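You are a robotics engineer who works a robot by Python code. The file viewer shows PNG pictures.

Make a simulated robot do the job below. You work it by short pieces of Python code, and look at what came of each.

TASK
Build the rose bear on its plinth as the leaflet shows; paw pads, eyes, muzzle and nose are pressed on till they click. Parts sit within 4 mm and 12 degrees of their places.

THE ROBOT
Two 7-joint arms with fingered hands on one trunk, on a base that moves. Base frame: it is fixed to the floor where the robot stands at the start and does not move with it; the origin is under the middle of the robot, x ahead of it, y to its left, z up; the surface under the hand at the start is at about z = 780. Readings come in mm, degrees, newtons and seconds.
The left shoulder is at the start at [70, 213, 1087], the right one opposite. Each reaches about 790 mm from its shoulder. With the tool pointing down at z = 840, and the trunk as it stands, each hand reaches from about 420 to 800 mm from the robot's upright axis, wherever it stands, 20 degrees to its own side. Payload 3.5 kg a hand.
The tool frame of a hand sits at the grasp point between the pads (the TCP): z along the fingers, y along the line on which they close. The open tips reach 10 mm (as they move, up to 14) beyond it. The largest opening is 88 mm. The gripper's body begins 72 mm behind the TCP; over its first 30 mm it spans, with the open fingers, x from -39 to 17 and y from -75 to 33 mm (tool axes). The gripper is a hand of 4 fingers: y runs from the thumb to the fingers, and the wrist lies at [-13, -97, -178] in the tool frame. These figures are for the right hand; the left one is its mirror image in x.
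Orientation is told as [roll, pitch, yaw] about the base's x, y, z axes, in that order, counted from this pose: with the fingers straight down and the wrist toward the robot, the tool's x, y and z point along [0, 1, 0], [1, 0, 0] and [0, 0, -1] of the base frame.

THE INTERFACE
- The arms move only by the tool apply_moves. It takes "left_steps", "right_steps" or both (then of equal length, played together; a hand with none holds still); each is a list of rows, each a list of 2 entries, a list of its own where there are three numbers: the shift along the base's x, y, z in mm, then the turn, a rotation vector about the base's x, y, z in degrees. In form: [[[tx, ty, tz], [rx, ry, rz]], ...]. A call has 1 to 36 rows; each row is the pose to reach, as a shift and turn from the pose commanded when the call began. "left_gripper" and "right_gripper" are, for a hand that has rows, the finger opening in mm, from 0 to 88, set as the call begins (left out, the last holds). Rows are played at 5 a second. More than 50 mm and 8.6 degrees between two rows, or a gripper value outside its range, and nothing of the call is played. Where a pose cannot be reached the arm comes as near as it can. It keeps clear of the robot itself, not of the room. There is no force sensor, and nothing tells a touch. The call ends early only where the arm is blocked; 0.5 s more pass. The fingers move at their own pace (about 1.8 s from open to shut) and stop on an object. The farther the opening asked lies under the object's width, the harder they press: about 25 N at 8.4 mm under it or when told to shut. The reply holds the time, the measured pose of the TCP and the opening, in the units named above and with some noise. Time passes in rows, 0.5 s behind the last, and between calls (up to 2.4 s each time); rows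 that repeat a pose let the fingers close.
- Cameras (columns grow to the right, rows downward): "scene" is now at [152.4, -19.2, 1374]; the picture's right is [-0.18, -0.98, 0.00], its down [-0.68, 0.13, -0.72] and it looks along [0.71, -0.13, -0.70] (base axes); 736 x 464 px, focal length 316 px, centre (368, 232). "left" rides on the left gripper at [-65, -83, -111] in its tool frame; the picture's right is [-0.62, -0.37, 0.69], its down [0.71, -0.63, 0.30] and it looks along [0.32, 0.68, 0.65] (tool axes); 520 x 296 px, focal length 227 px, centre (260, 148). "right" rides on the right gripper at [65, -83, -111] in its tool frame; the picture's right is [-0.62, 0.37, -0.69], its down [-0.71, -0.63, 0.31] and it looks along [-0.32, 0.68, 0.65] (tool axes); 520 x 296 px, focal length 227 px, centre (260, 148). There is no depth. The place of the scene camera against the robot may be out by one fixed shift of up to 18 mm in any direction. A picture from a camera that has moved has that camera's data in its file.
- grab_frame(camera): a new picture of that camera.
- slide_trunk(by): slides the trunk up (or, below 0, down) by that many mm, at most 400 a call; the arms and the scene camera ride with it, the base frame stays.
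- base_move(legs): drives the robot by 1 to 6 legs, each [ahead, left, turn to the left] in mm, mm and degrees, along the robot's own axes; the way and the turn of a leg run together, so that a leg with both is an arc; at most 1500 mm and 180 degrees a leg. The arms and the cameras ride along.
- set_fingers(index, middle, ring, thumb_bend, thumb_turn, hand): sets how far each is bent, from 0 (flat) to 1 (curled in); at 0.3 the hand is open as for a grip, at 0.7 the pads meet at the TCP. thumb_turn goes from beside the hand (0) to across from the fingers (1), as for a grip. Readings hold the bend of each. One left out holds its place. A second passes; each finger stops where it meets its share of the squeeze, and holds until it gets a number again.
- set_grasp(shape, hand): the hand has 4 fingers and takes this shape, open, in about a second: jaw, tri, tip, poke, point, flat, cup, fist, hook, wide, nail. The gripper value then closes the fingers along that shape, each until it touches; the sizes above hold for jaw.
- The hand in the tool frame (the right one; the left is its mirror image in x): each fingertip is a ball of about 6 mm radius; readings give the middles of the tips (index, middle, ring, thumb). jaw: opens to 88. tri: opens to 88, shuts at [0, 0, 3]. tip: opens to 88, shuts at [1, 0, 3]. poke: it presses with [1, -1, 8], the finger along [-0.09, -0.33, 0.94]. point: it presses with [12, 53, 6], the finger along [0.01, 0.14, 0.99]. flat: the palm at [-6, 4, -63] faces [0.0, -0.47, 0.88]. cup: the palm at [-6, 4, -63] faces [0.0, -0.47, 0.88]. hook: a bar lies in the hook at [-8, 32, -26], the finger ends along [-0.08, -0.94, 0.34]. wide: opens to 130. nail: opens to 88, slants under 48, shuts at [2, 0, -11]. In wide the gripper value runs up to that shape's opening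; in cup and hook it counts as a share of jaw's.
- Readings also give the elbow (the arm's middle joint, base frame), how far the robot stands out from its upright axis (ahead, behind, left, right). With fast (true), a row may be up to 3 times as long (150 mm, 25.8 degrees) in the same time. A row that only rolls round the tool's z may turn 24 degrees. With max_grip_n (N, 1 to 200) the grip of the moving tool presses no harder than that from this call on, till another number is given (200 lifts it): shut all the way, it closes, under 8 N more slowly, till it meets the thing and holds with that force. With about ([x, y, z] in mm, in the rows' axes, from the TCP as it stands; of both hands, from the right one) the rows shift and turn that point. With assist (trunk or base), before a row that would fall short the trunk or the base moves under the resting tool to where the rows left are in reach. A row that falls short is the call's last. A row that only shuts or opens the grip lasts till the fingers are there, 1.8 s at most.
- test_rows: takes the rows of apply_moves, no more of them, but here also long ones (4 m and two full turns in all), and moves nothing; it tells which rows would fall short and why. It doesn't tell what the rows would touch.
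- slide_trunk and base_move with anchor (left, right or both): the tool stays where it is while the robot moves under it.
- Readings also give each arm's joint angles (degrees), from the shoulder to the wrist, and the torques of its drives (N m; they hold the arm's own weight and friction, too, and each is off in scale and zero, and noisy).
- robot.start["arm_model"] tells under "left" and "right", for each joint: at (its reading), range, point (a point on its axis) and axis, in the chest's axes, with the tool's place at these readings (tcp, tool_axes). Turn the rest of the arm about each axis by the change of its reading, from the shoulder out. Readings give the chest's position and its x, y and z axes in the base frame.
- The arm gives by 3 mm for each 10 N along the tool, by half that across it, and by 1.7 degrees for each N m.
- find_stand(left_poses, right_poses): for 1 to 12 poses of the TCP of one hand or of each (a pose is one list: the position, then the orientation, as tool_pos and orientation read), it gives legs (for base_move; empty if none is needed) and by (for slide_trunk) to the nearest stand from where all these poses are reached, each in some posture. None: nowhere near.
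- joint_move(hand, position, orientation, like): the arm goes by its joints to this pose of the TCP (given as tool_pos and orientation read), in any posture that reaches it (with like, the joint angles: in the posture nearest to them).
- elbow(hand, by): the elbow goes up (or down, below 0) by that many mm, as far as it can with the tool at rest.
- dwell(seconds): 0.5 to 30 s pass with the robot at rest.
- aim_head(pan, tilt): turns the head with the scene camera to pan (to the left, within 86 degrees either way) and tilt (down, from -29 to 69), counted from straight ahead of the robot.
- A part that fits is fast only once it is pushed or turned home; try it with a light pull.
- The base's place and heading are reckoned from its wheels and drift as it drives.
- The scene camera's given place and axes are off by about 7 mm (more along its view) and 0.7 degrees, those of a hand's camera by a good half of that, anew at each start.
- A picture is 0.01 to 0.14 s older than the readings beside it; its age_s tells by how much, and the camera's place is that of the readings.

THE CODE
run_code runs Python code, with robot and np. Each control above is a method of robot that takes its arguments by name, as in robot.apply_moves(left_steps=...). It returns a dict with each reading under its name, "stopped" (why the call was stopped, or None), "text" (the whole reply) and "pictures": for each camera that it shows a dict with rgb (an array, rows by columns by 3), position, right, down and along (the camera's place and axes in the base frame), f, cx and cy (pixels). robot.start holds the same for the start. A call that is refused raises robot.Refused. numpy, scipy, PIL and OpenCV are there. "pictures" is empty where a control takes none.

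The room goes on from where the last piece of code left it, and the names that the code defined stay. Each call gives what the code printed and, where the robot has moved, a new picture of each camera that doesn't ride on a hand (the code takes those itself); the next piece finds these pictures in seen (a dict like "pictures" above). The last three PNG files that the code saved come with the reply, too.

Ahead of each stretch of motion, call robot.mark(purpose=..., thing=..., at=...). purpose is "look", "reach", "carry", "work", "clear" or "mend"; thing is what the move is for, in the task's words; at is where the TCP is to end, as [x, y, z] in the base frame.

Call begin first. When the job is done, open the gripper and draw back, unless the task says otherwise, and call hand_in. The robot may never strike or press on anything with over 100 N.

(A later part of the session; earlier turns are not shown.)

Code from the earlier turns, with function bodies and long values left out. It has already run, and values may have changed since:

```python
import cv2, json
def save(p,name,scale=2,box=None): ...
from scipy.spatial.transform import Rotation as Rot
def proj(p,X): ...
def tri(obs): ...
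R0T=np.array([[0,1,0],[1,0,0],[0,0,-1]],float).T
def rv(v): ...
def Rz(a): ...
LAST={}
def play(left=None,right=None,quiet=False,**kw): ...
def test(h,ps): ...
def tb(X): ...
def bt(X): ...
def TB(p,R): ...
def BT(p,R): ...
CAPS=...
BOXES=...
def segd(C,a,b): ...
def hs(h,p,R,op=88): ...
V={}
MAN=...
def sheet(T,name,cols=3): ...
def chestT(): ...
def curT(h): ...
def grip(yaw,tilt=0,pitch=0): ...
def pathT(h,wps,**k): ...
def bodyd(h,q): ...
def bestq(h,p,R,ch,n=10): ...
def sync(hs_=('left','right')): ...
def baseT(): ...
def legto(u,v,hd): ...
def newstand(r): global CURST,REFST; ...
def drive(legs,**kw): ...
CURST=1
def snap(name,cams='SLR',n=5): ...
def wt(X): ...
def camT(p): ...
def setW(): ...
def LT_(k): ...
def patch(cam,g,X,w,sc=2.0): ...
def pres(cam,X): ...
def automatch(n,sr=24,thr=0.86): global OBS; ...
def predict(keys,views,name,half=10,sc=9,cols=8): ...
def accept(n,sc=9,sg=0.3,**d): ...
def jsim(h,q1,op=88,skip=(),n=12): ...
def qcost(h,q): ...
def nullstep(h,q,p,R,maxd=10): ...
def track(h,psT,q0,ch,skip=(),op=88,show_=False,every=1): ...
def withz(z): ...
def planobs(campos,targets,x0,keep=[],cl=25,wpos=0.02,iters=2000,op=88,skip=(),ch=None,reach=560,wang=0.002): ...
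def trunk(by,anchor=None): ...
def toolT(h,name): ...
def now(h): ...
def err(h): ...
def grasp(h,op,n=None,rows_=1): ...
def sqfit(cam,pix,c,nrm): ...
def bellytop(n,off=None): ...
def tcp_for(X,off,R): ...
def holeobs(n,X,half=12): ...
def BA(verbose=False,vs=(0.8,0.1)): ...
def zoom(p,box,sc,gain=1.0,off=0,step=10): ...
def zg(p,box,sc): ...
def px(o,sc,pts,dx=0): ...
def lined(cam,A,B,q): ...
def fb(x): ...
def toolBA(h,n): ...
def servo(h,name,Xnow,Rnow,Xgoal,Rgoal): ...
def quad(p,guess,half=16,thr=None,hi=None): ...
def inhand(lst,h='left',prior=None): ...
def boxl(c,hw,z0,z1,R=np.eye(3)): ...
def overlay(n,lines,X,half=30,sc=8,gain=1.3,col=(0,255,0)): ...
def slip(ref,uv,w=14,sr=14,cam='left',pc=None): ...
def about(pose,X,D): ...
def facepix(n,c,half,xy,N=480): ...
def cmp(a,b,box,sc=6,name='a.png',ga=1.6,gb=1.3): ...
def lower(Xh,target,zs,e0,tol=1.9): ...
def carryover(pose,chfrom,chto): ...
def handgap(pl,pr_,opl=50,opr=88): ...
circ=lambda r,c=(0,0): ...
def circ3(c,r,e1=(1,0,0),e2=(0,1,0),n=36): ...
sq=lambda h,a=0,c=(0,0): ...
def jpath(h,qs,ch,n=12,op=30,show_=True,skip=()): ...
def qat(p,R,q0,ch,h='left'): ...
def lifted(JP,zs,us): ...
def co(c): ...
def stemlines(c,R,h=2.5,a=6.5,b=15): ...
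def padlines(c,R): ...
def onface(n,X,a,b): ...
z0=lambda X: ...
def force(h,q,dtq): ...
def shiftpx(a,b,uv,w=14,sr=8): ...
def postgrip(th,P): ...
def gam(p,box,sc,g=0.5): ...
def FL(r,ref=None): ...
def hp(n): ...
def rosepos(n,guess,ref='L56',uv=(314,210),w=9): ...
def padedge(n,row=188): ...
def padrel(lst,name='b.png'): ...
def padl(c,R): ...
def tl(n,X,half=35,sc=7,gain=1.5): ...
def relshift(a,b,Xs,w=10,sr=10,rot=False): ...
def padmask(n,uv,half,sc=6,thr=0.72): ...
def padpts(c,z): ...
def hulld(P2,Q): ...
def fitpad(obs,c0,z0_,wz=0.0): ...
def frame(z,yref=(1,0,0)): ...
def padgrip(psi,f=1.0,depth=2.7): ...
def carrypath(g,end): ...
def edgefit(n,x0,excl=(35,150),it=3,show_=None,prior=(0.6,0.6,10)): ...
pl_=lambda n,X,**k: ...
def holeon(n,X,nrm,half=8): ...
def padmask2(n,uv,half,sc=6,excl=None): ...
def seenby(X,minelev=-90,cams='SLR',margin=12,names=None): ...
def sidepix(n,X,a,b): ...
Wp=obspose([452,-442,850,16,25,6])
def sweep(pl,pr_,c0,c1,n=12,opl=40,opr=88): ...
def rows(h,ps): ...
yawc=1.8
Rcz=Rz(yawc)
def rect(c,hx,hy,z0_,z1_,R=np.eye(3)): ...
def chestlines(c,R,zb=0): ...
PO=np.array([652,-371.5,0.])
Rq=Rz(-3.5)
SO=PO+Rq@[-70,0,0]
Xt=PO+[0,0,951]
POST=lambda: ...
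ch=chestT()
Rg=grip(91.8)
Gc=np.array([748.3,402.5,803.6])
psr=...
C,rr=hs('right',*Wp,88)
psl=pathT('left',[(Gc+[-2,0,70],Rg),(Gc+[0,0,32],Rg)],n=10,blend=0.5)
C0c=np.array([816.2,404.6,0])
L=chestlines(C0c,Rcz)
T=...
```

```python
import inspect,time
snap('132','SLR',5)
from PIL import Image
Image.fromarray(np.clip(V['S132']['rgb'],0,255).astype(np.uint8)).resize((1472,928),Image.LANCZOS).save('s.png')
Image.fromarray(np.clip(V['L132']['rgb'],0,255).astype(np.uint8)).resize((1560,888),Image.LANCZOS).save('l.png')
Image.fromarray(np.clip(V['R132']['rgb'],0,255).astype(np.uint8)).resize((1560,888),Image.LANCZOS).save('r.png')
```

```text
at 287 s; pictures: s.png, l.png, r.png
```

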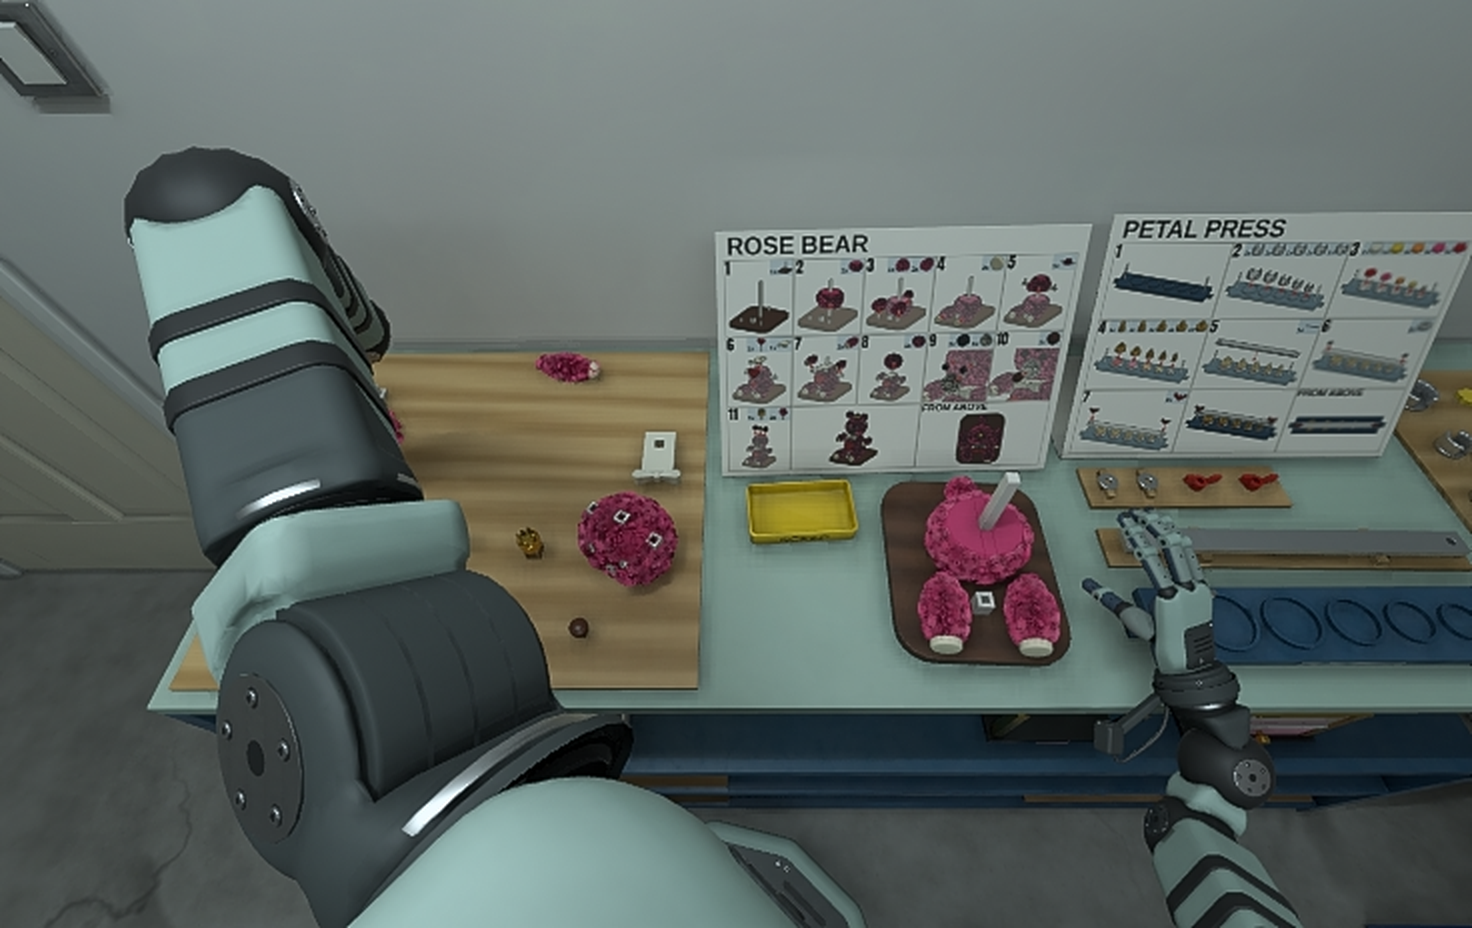

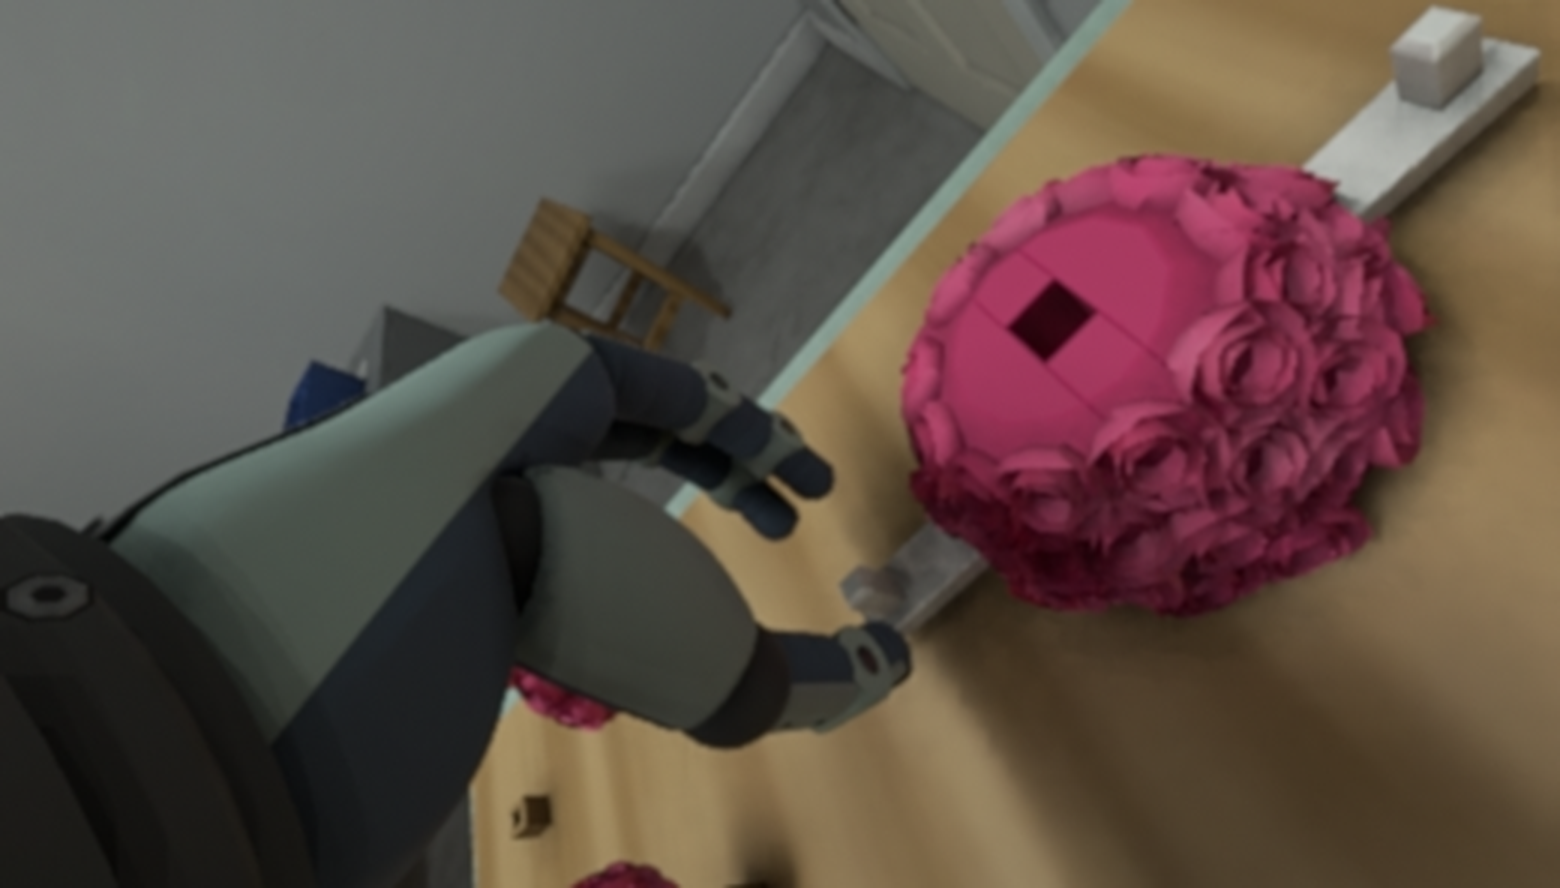

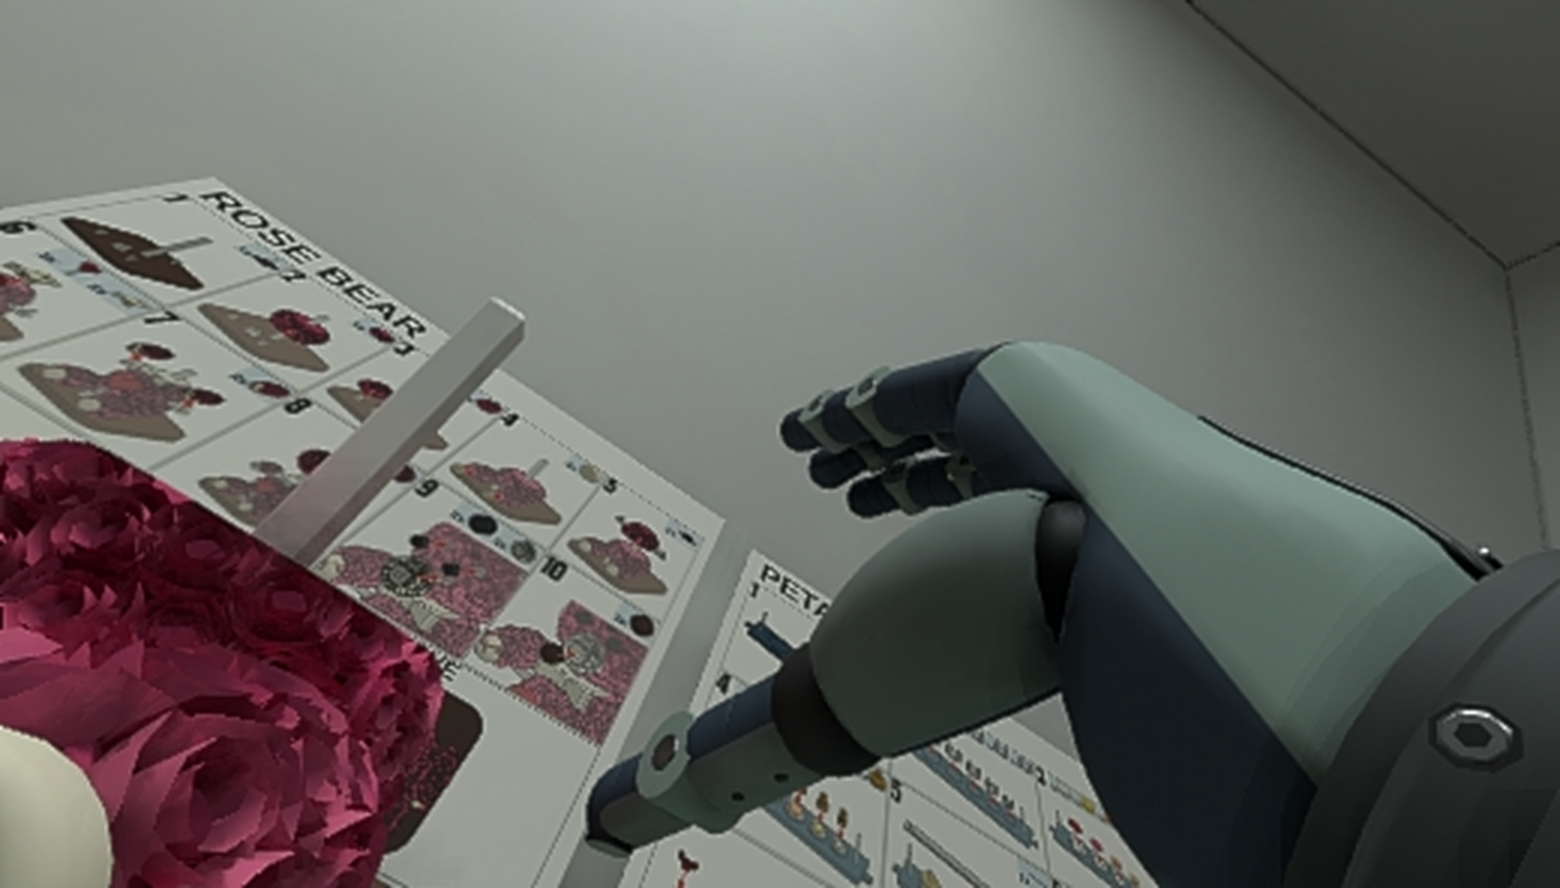

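```python
print(Gc,curT('left')[0],CURST)
robot.mark(purpose='reach',thing='chest',at=tb(Gc).round().tolist())
ps=pathT('left',[(Gc,Rg)],step=14)
r=play(left=ps)
snap('133','L',5)
e=err('left')
o=overlay('L133',chestlines(C0c,Rcz,0),[775,403,810],half=90,sc=6)
Image.fromarray(o).save('o.png')
print(r['left_fingertips'])
```

```text
[748.3 402.5 803.6] [748.18 402.5  835.6 ] 6
left pos [787.5 313.1 802.6] rpy [-0.1, -0.2, 85.6] err [-1.07  0.83 -1.  ] [ 0.19 -0.12  0.42] open 32.9 
  q [126.4, 71.2, -30.9, 72.3, 35.2, -5.6, 48.6] elb [629.2, 124.4, 1216.4] tq [3.71, -9.66, -0.75, -3.38, 0.6, 0.29, 0.09]
  t 288.4 chest [162.4, -92.8, 1188.2] base [160.3, -89.3, -48.4]
left at [747.72 401.61 804.02] err [-0.58 -0.89  0.42] [ 0.16 -0.1   0.22]
[[-7.6, 23.3, 3.9], [8.4, 23.1, 4.0], [21.3, -6.2, -46.0], [0.1, -23.1, 2.2]]
at 288 s; pictures: scene, o.png
```

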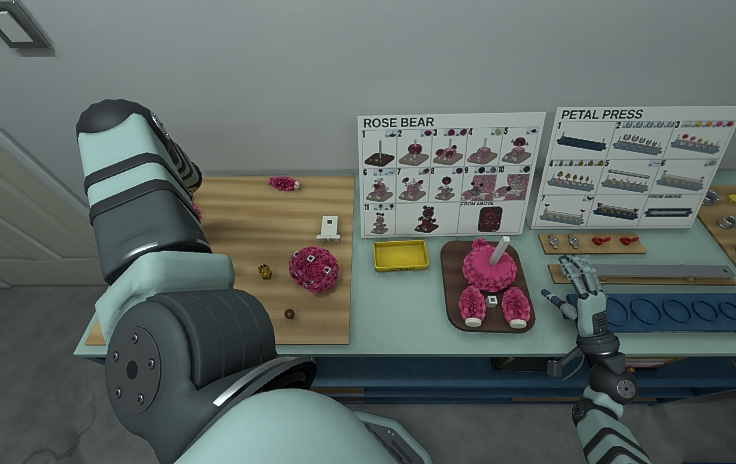

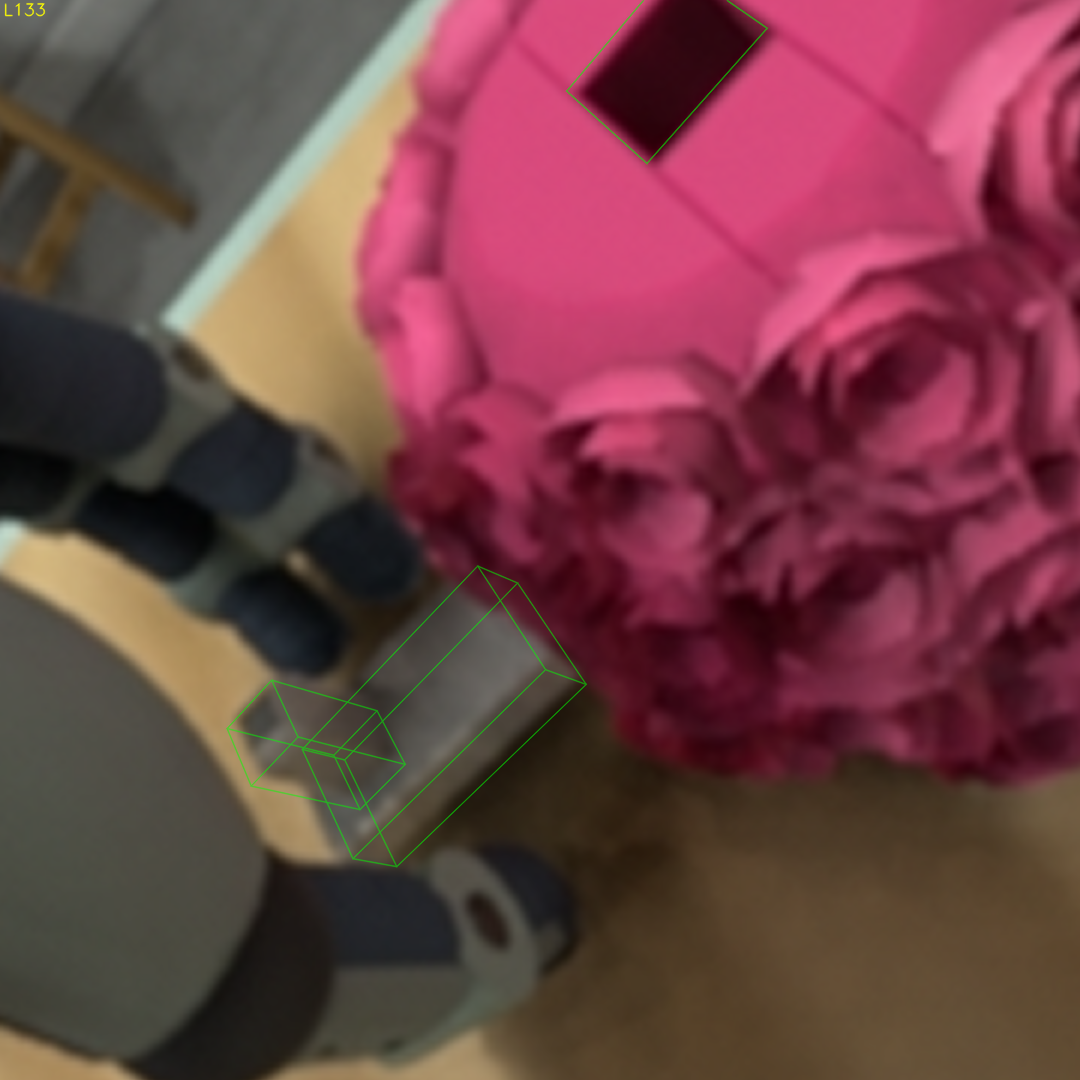

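```python
r=grasp('left',0,25)
snap('134','L',5)
e=err('left');print(r['left_joint torques'])
tq134=np.array(r['left_joint torques'])
o=overlay('L134',chestlines(C0c,Rcz,0),[790,403,820],half=110,sc=5)
Image.fromarray(o).save('o.png')
print(holeobs('L133',np.array([816.2,404.6,841]),20),holeobs('L134',np.array([816.2,404.6,841]),20))
```

```text
open 10.6 tips [[-0.7, 10.5, 3.1], [9.8, 7.4, 1.5], [21.5, -5.9, -49.6], [-1.5, -14.1, 3.2]] bend [0.67, 0.7, 0.98, 0.62, 1.0] t 290.1
left at [747.88 401.78 804.12] err [-0.42 -0.72  0.52] [ 0.18 -0.12  0.2 ]
[4.12, -9.57, -1.01, -3.08, 0.66, 0.31, 0.08]
Traceback (most recent call last):
  File "code203", line 7, in <module>
    print(holeobs('L133',np.array([816.2,404.6,841]),20),holeobs('L134',np.array([816.2,404.6,841]),20))
                                                         ~~~~~~~^^^^^^^^^^^^^^^^^^^^^^^^^^^^^^^^^^^^^^^
  File "code44", line 3, in holeobs
    cam=camT(V[n]);m,s,a=sqfit(cam,quad(V[n],proj(cam,X),half),X,np.array([0,0,1.]));return m,s,a
                                   ~~~~^^^^^^^^^^^^^^^^^^^^^^^
  File "code59", line 10, in quad
    m=(t<(thr or (lo+(hi or np.percentile(t[ring],40)))/2)).astype(np.uint8)
                            ~~~~~~~~~~~~~^^^^^^^^^^^^
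IndexError: index -1 is out of bounds for axis 0 with size 0
at 290 s; pictures: scene, o.png
```

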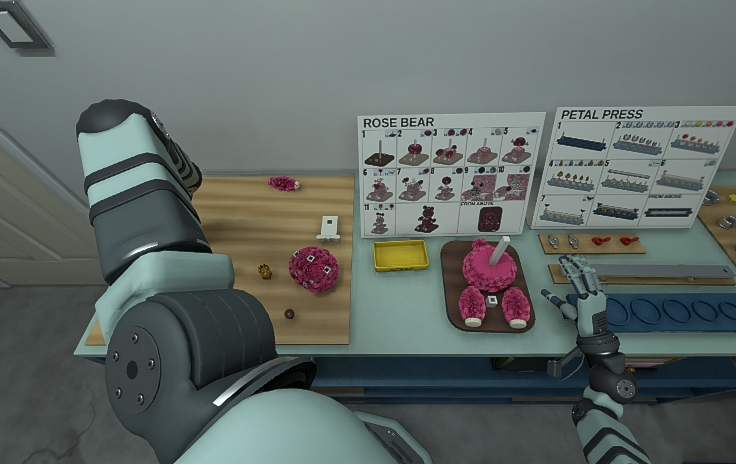

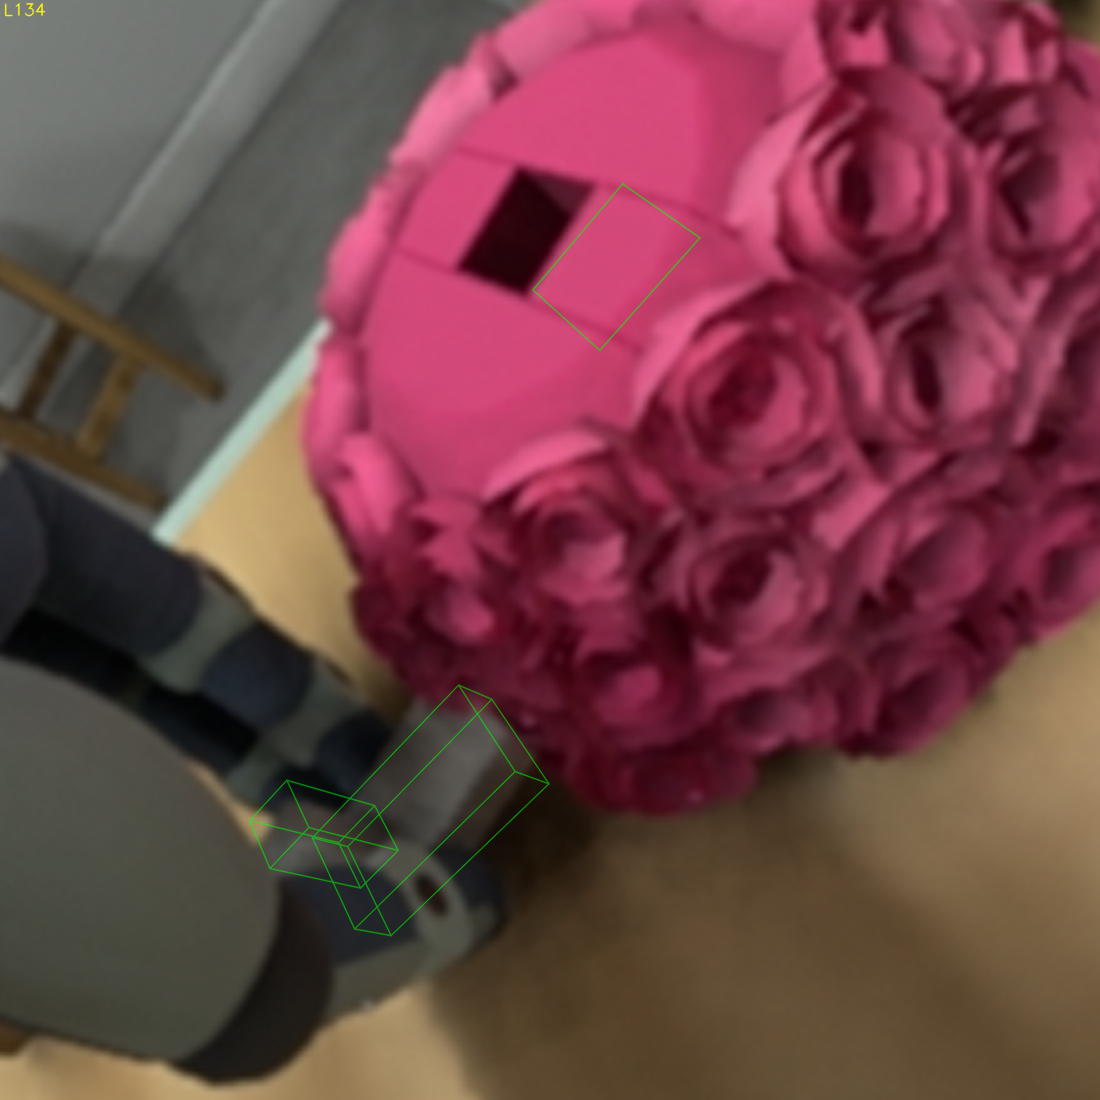

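```python
save(V['L134'],'a.png',3)
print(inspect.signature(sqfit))
for n,g in (('L133',None),('L134',None)):
    pass
cam=camT(V['L134']);u0,v0=proj(cam,[790,403,820]);g=np.array([u0-110+527/5,v0-110+230/5]);print(g)
Q=quad(V['L134'],g,26)
print(sqfit(cam,Q,np.array([816.2,415,841]),np.array([0,0,1.])))
cam=camT(V['L133']);Q=quad(V['L133'],proj(cam,[816.2,404.6,841]),28)
print(sqfit(cam,Q,np.array([816.2,415,841]),np.array([0,0,1.])))
```

```text
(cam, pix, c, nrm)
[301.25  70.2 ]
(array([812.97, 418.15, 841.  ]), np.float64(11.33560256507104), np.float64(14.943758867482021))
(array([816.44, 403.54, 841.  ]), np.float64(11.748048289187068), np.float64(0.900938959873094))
at 290 s; pictures: a.png
```

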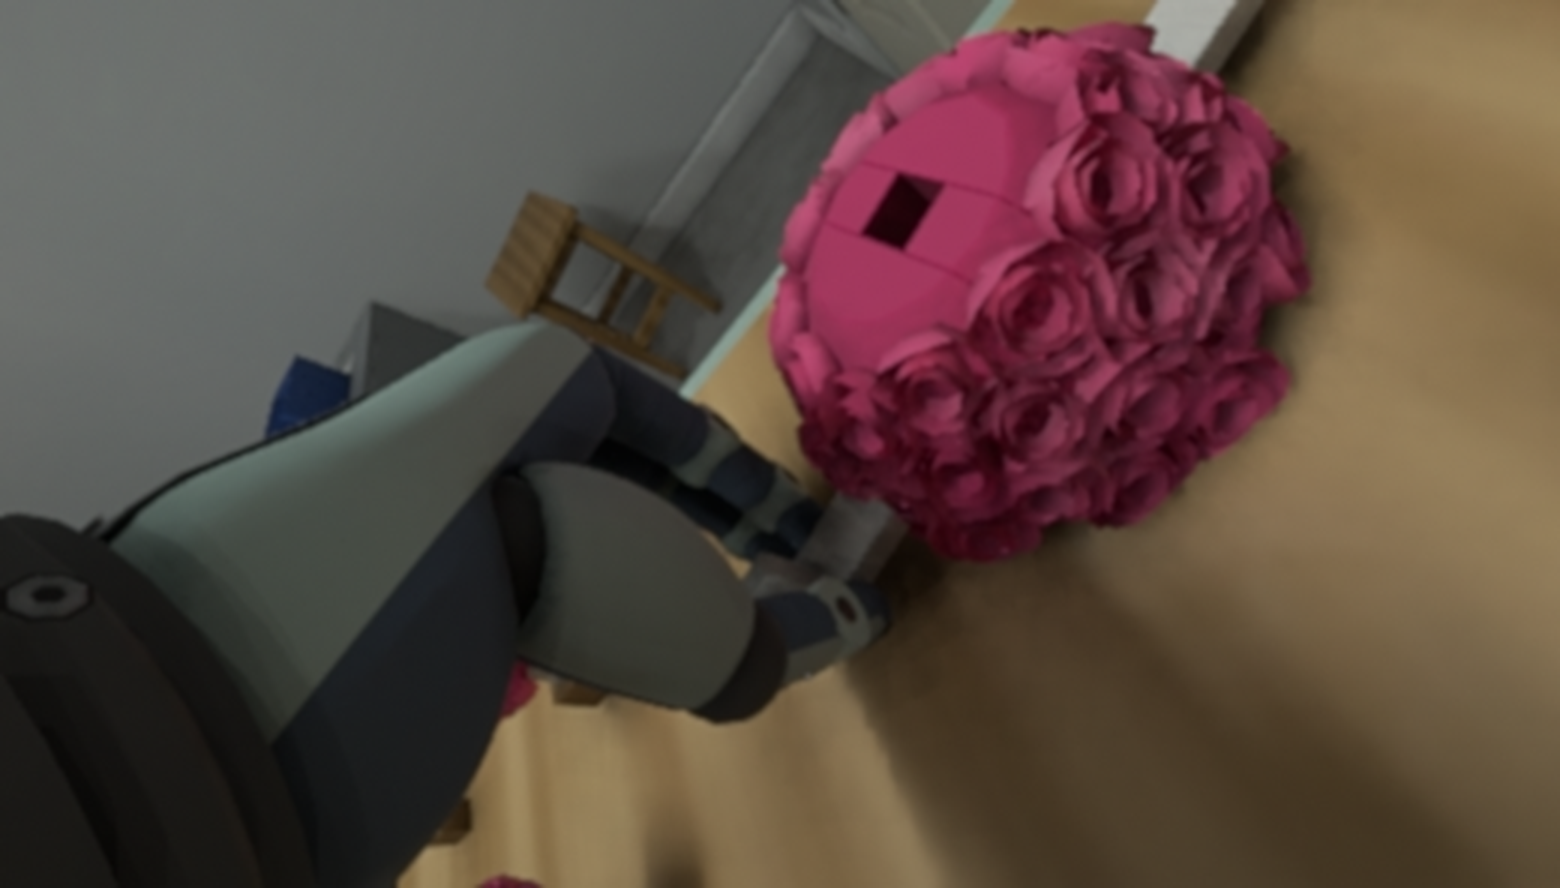

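```python
robot.mark(purpose='carry',thing='chest',at=tb([651,-304,985]).round().tolist())
ps=pathT('left',[(Gc+[0,0,25],Rg)],step=10)
r=play(left=ps)
snap('135','L',5)
print(r['left_fingertips'])
save(V['L135'],'a.png',3)
for n in ('L134','L135'):
    Q=quad(V[n],g,26);print(Q.mean(0),len(Q)/36)
```

```text
left pos [786.2 312.2 827.5] rpy [0.0, -0.2, 85.6] err [-2.37 -0.07 -1.1 ] [ 0.2  -0.02  0.42] open 5.2 
  q [134.5, 67.2, -40.8, 76.6, 33.4, -7.2, 50.0] elb [626.2, 115.4, 1242.1] tq [4.26, -12.01, -1.17, -3.13, 0.62, 0.37, 0.13]
  t 291.3 chest [162.4, -92.8, 1188.2] base [160.3, -89.3, -48.4]
[[-12.0, 4.9, 2.1], [4.5, 10.1, 3.9], [21.6, -4.5, -54.9], [3.0, -13.7, 1.5]]
[300.5   70.43] 328.75
[291.58  62.9 ] 1373.388888888889
at 291 s; pictures: scene, a.png
```

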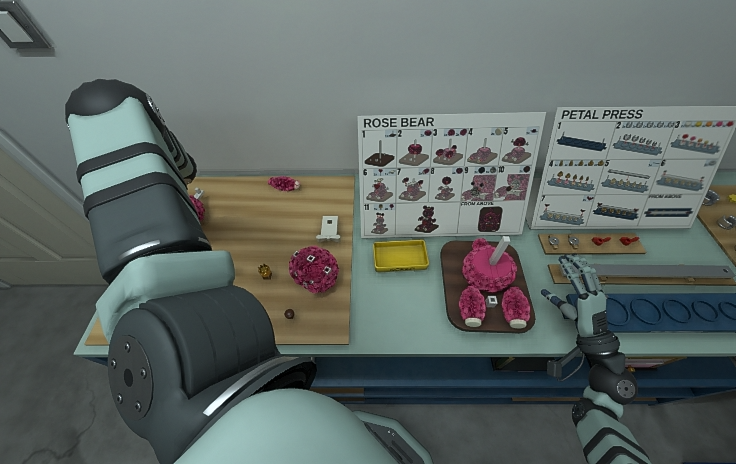

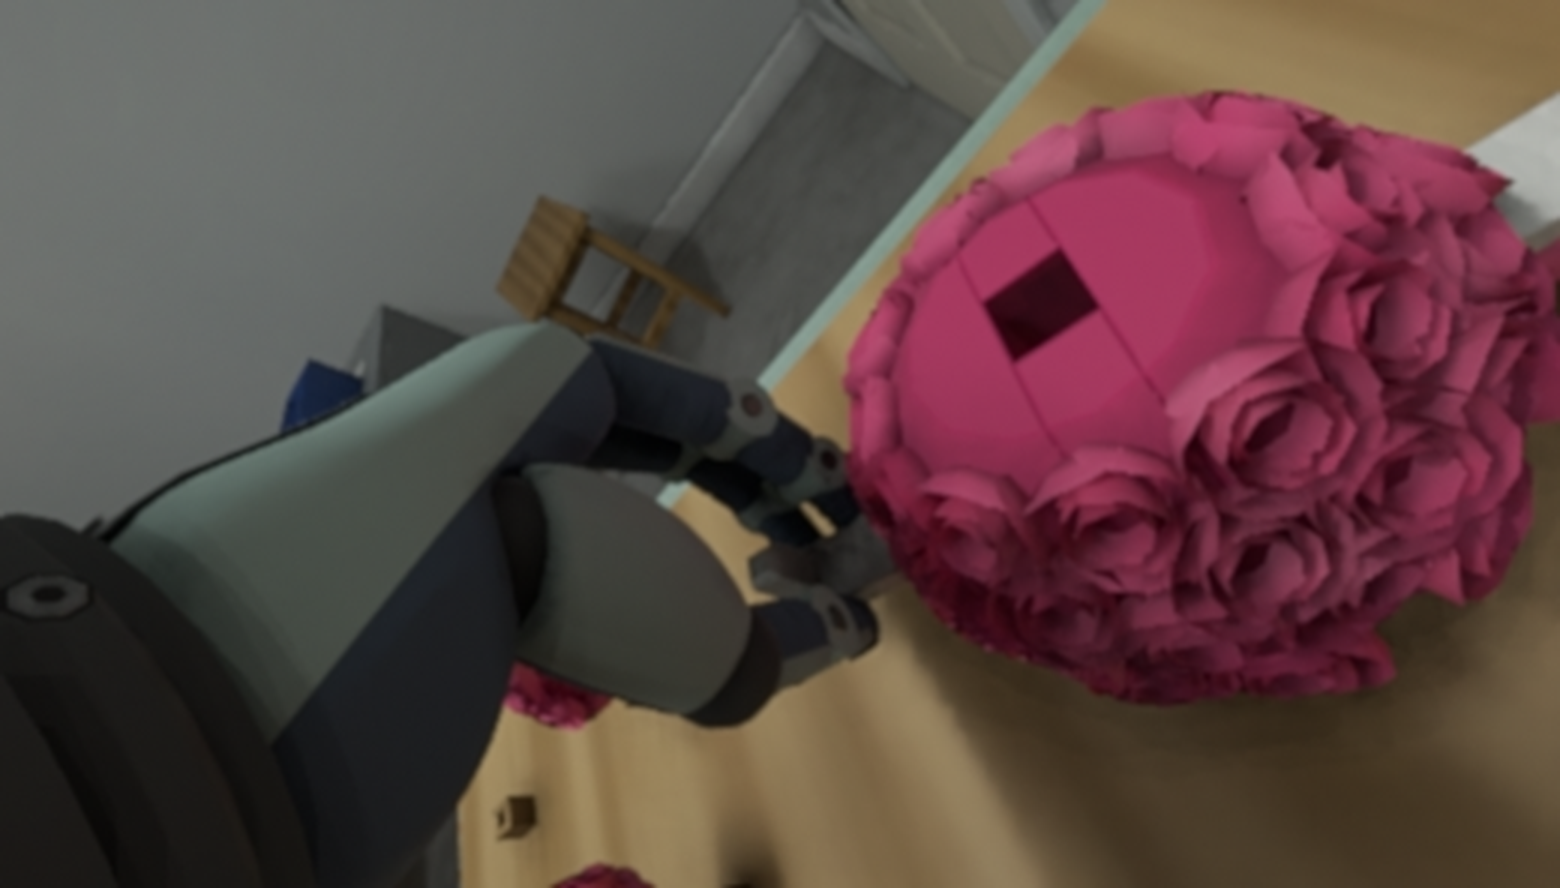

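```python
from scipy.optimize import least_squares
def feats(n,msk=None,s=3):
    im=cv2.resize(np.clip(V[n]['rgb'],0,255).astype(np.uint8),None,fx=s,fy=s,interpolation=cv2.INTER_CUBIC)
    f=im.astype(int);m=((f[...,0]>f[...,1]*1.5)&(f[...,0]>40)).astype(np.uint8) if msk is None else msk
    g=cv2.createCLAHE(2.0,(8,8)).apply(im[...,0])
    k,d=cv2.SIFT_create(contrastThreshold=0.008,edgeThreshold=20).detectAndCompute(g,m)
    return (np.array([x.pt for x in k])+0.5)/s,d
def mt(a,b,r=0.8):
    M=cv2.BFMatcher().knnMatch(a[1],b[1],k=2);return {m.queryIdx:m.trainIdx for m,n in M if m.distance<r*n.distance}
def model3(na,nb,c,R,rad=75,tol=0.35):
    A,B=feats(na),feats(nb);M=mt(A,B);P=[];ia=[];ib=[]
    for i,j in M.items():
        X,e=tri([(camT(V[na]),*A[0][i]),(camT(V[nb]),*B[0][j])])
        if np.linalg.norm(X-c)<rad and np.max(np.abs(e))<tol*3: P.append(R.T@(X-c));ia.append(i);ib.append(j)
    return np.array(P),A[1][ia],B[1][ib]
def pnp(n,mod,c0,R0,r=0.85,thr=1.5):
    P,da,db=mod;F=feats(n);O=[];U=[]
    for d in (da,db):
        for i,j in mt((None,d),F,r).items(): O.append(P[i]);U.append(F[0][j])
    O=np.array(O);U=np.array(U);cam=camT(V[n]);K=np.array([[cam['f'],0,cam['cx']],[0,cam['f'],cam['cy']],[0,0,1.]])
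    ok,rv_,tv,inl=cv2.solvePnPRansac(O,U,K,None,reprojectionError=thr*1.5,iterationsCount=3000);inl=inl.ravel()
    M=np.array([cam['right'],cam['down'],cam['along']]).T;R0=M@cv2.Rodrigues(rv_)[0];c0=cam['position']+M@tv.ravel()
    f=lambda x:(proj(cam,c0+x[:3]+O[inl]@(rv(x[3:])@R0).T)-U[inl]).ravel()
    s=least_squares(f,np.zeros(6),loss='soft_l1',f_scale=0.4);c=c0+s.x[:3];R=rv(s.x[3:])@R0
    print(n,len(inl),'/',len(O),'rms',np.sqrt(np.mean(s.fun**2)).round(2),'c',c.round(1),'zyx',Rot.from_matrix(R).as_euler('ZYX',degrees=True).round(1),'zaxis',np.degrees(R[:2,2]).round(1));return c,R
cH=np.array([816.3,404.1,841.])
MC=model3('L132','L133',cH,Rcz);print(len(MC[0]),MC[0].min(0),MC[0].max(0))
for n in ('L132','L133','L134','L135'): cc,RR=pnp(n,MC,cH,Rcz)
```

```text
59 [-29.08 -40.07 -56.73] [34.23 22.39  0.78]
L132 114 / 114 rms 0.2 c [815.9 404.2 840.9] zyx [ 1.9 -0.2 -0. ] zaxis [-0.2 -0. ]
L133 118 / 118 rms 0.24 c [816.7 404.  841. ] zyx [1.8 0.2 0. ] zaxis [0.2 0. ]
L134 27 / 38 rms 0.85 c [813.4 419.7 840.6] zyx [16.2 -2.2  0.4] zaxis [-2. -1.]
L135 32 / 43 rms 0.92 c [815.5 384.8 864.6] zyx [-13.3   1.7  -2.6] zaxis [2.3 2.2]
at 291 s; pictures: none, as the robot has not moved
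```

```python
Pp=POST();print(Pp)
Rgoal=Rz(-91.5)
p0,R0=curT('left')
# yaw-only first, tilt corrected too
D=Rgoal@RR.T
Xgoal=np.array([Pp[0],Pp[1],951+51.5+22])
pa,Ra=toolT('left','L135')
pg=Xgoal+D@(pa-cc)+ (p0-pa)*0;Rgl=D@R0
print(pg,Rot.from_matrix(Rgl@R0T.T).as_euler('ZYX',degrees=True))
wps=[(p0+[-10,-10,70],R0),([690,200,975],grip(70)),([665,-100,pg[2]+8],grip(32)),(pg,Rgl)]
ps=pathT('left',wps,step=36,astep=5,blend=1.5);print(len(ps))
print(test('left',ps))
print(track('left',[BT(*q) for q in ps],LAST['left_joint angles'],chestT(),skip=('chest','chestb'),op=16,show_=True,every=3))
print(list(CAPS),list(BOXES))
```

```text
[ 651.11 -371.87  950.85]
[ 657.01 -302.62  986.36] [13.62 -2.1  -2.36]
24
every row is in reach
left fingertips at the last pose, as now bent (base frame): [[622.0, -389.0, 985.0], [625.0, -372.0, 982.0], [607.0, -355.0, 1040.0], [602.0, -376.0, 983.0]]
0 [745. 397. 845.] [129.  59. -47.  82.  23. -10.  58.] 0.0 [('table', 48), ('ear1', 54)] [('heart', 117)] 263
3 [726. 342. 914.] [123.  34. -64. 104.  -4.  -6.  71.] 0.0 [('ear2', 69), ('heart', 86)] [('heart', 165)] 241
6 [703. 251. 953.] [129.  16. -63. 124.  -4.   1.  67.] 0.0 [('heart', 68), ('ear2', 125)] [('heart', 213)] 204
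9 [687. 152. 976.] [142.   5. -47. 137.   9.   3.  66.] 0.0 [('heart', 108), ('head', 125)] [('head', 222)] 140
12 [677.  49. 985.] [149.  -1. -24. 141.  23.   1.  72.] 0.0 [('head', 90), ('crown', 156)] [('head', 231)] 99
15 [669. -55. 991.] [150.  12.  11. 138.  52.  -5.  74.] 0.0 [('head', 104), ('tray', 176)] [('head', 261)] 130
18 [ 663. -159.  992.] [143.   6.  26. 127.  58.  -8.  70.] 0.0 [('head', 159), ('tray', 169)] [('post', 242)] 123
21 [ 659. -263.  988.] [135.  -3.  33. 110.  61. -11.  62.] 0.0 [('post', 95), ('belly', 128)] [('post', 198)] 115
23 [ 657. -303.  986.] [132.  -5.  36. 102.  63. -10.  57.] 0.0 [('post', 60), ('belly', 107)] [('post', 187)] 119
(array([131.56,  -4.92,  35.72, 102.08,  63.2 , -10.33,  56.76]), array([ -0.,   3.,  48., 117.,  99.]))
['post', 'bluepost', 'head', 'chest', 'heart', 'ear1', 'ear2', 'crown', 'armB', 'armD', 'muz', 'bow', 'front', 'belly', 'tail', 'legL', 'legR', 'padL', 'padR'] ['table', 'shelf', 'plinth', 'blue', 'tray', 'wall']
at 291 s; pictures: scene
```

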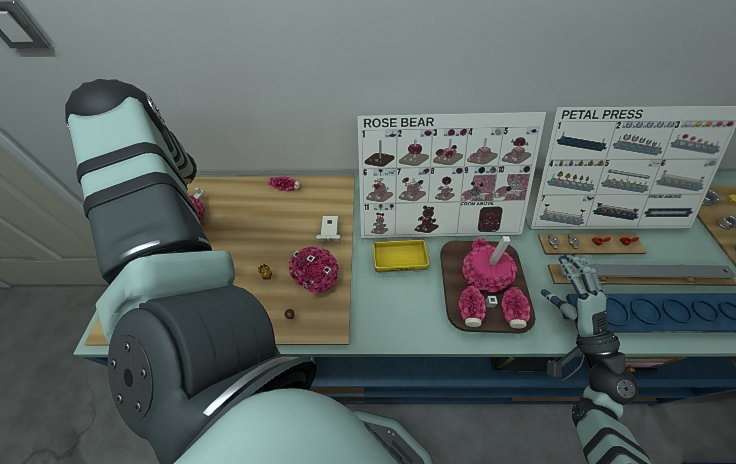

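```python
wps=[(p0+[-2,-10,70],R0),([735,200,972],grip(70)),([715,-90,pg[2]+6],grip(33)),(pg,Rgl)]
ps=pathT('left',wps,step=36,astep=5,blend=1.5);print(len(ps))
t=test('left',ps);print(t[:60])
print(track('left',[BT(*q) for q in ps],LAST['left_joint angles'],chestT(),skip=('chest',),op=16,show_=True,every=6))
assert t.startswith('every')
robot.mark(purpose='carry',thing='chest',at=tb(pg).round().tolist())
r=play(left=ps)
print(r['left_fingertips'])
snap('136','SLR',5)
save(V['L136'],'a.png',3);save(V['R136'],'b.png',3)
cc,RR=pnp('L136',MC,cH,Rcz)
```

```text
24
every row is in reach
left fingertips at the last pose, as n
0 [748. 397. 845.] [129.  59. -46.  81.  23. -11.  58.] 0.0 [('table', 48), ('ear1', 56)] [('heart', 118)] 263
6 [738. 246. 953.] [130.  18. -59. 117.   0.  -4.  67.] 0.0 [('heart', 84), ('ear2', 139)] [('heart', 219)] 208
12 [724.  42. 983.] [149.  11. -18. 131.  34.  -2.  65.] 0.0 [('head', 102), ('bow', 156)] [('head', 228)] 138
18 [ 695. -163.  990.] [141.   8.  22. 121.  57.  -7.  63.] 0.0 [('leaflet', 152), ('post', 166)] [('post', 231)] 135
23 [ 657. -303.  986.] [131.  -5.  36. 102.  64. -10.  57.] 0.0 [('post', 60), ('belly', 107)] [('post', 187)] 121
(array([131.3 ,  -4.6 ,  36.15, 101.99,  63.76, -10.09,  56.55]), array([ -0.,  13.,  48., 118., 114.]))
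left pos [ 616.5 -377.1  986.6] rpy [-2.3, -2.1, 7.2] err [-0.06  0.51  0.24] [0.06 0.   0.2 ] open 8.2 
  q [137.3, -11.7, 26.7, 105.2, 50.5, -14.6, 62.0] elb [451.9, -210.1, 1376.9] tq [12.56, 4.18, -0.12, -3.04, 0.75, 0.37, 0.06]
  t 297.1 chest [160.7, -96.6, 1187.6] base [160.3, -89.3, -48.4]
[[-6.8, 8.8, 3.0], [8.6, 8.0, 3.3], [21.6, -4.5, -54.9], [0.3, -13.8, 1.7]]
L136 8 / 16 rms 1.06 c [ 666.8 -375.8 1011.3] zyx [-92.  -15.2  88.3] zaxis [-57.2   2.4]
at 297 s; pictures: scene, a.png, b.png
```

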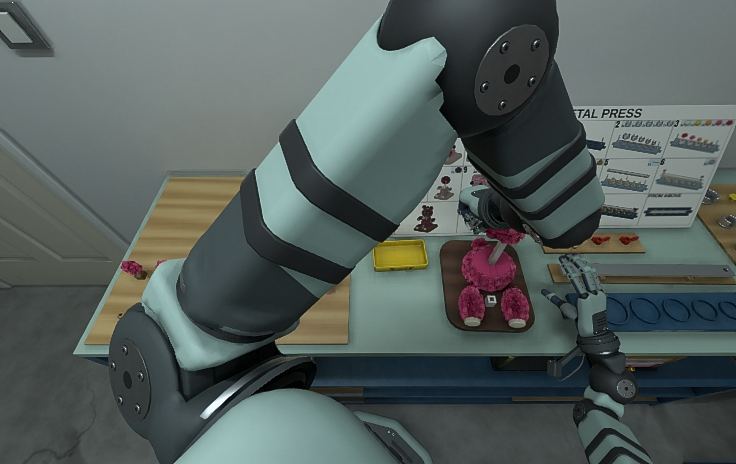

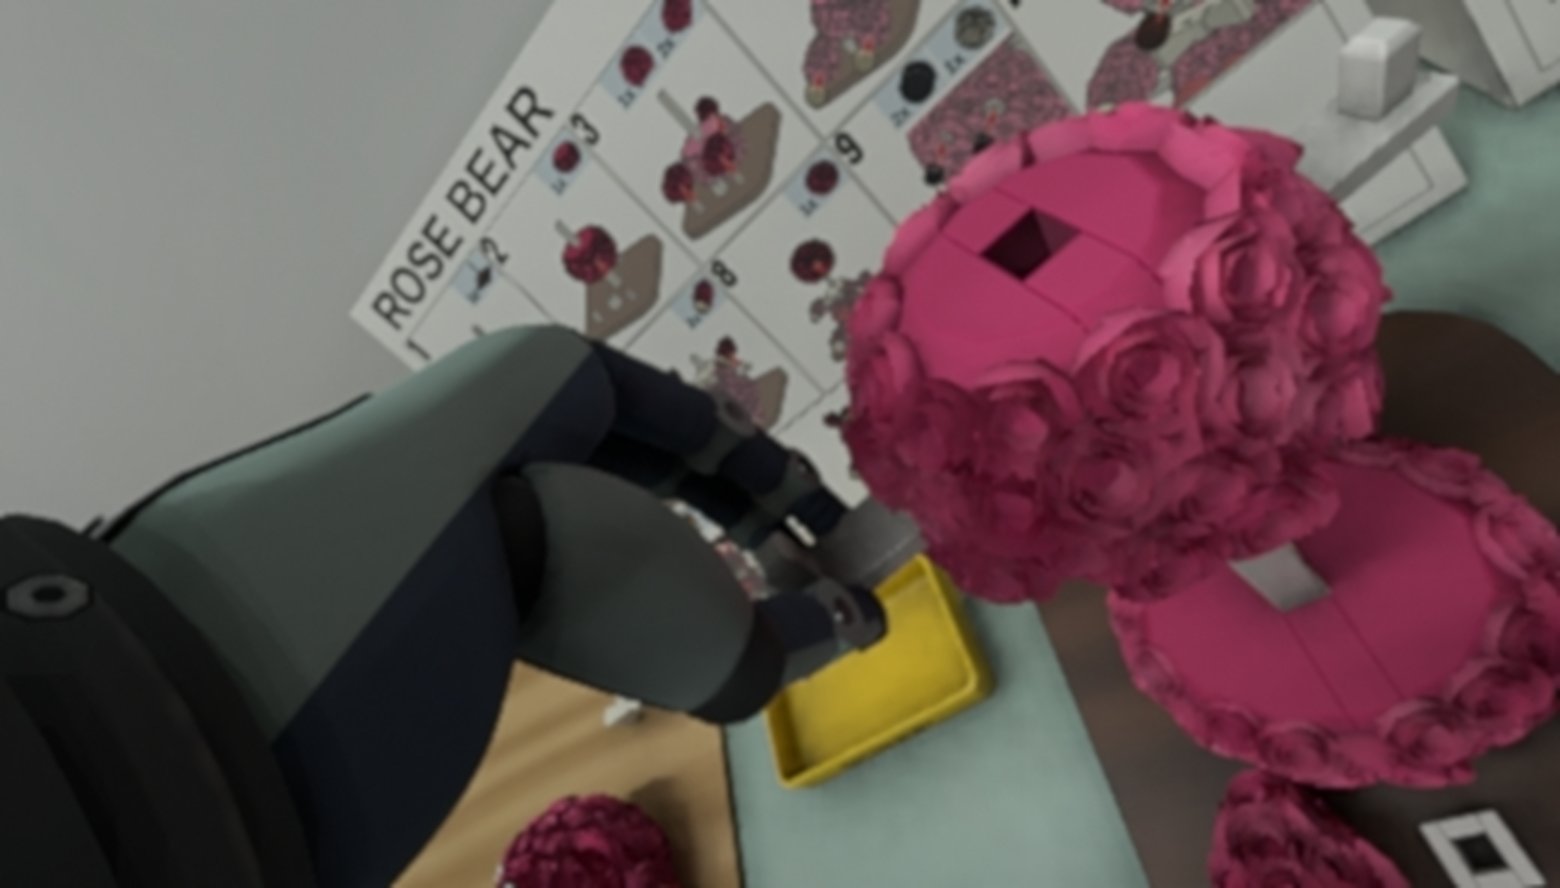

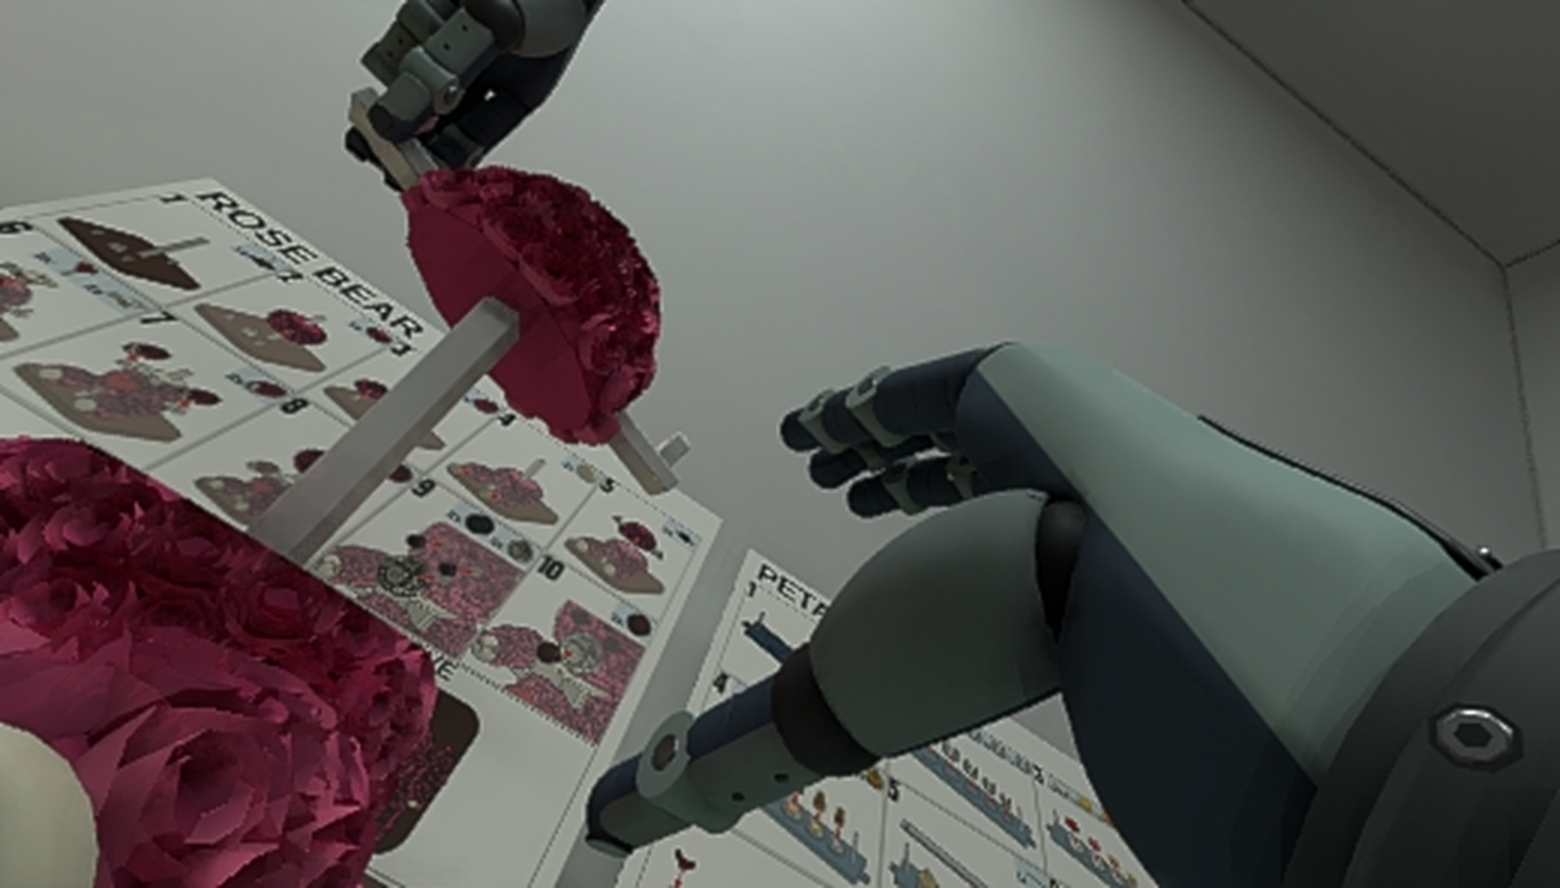

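```python
automatch(sr=12) if False else None
Image.fromarray(gam(V['R136'],(100,10,250,180),6,0.7)).save('a.png')
Image.fromarray(zoom(V['L136'],(300,0,500,110),7,1.2)).save('b.png')
```

```text
at 297 s; pictures: a.png, b.png
```

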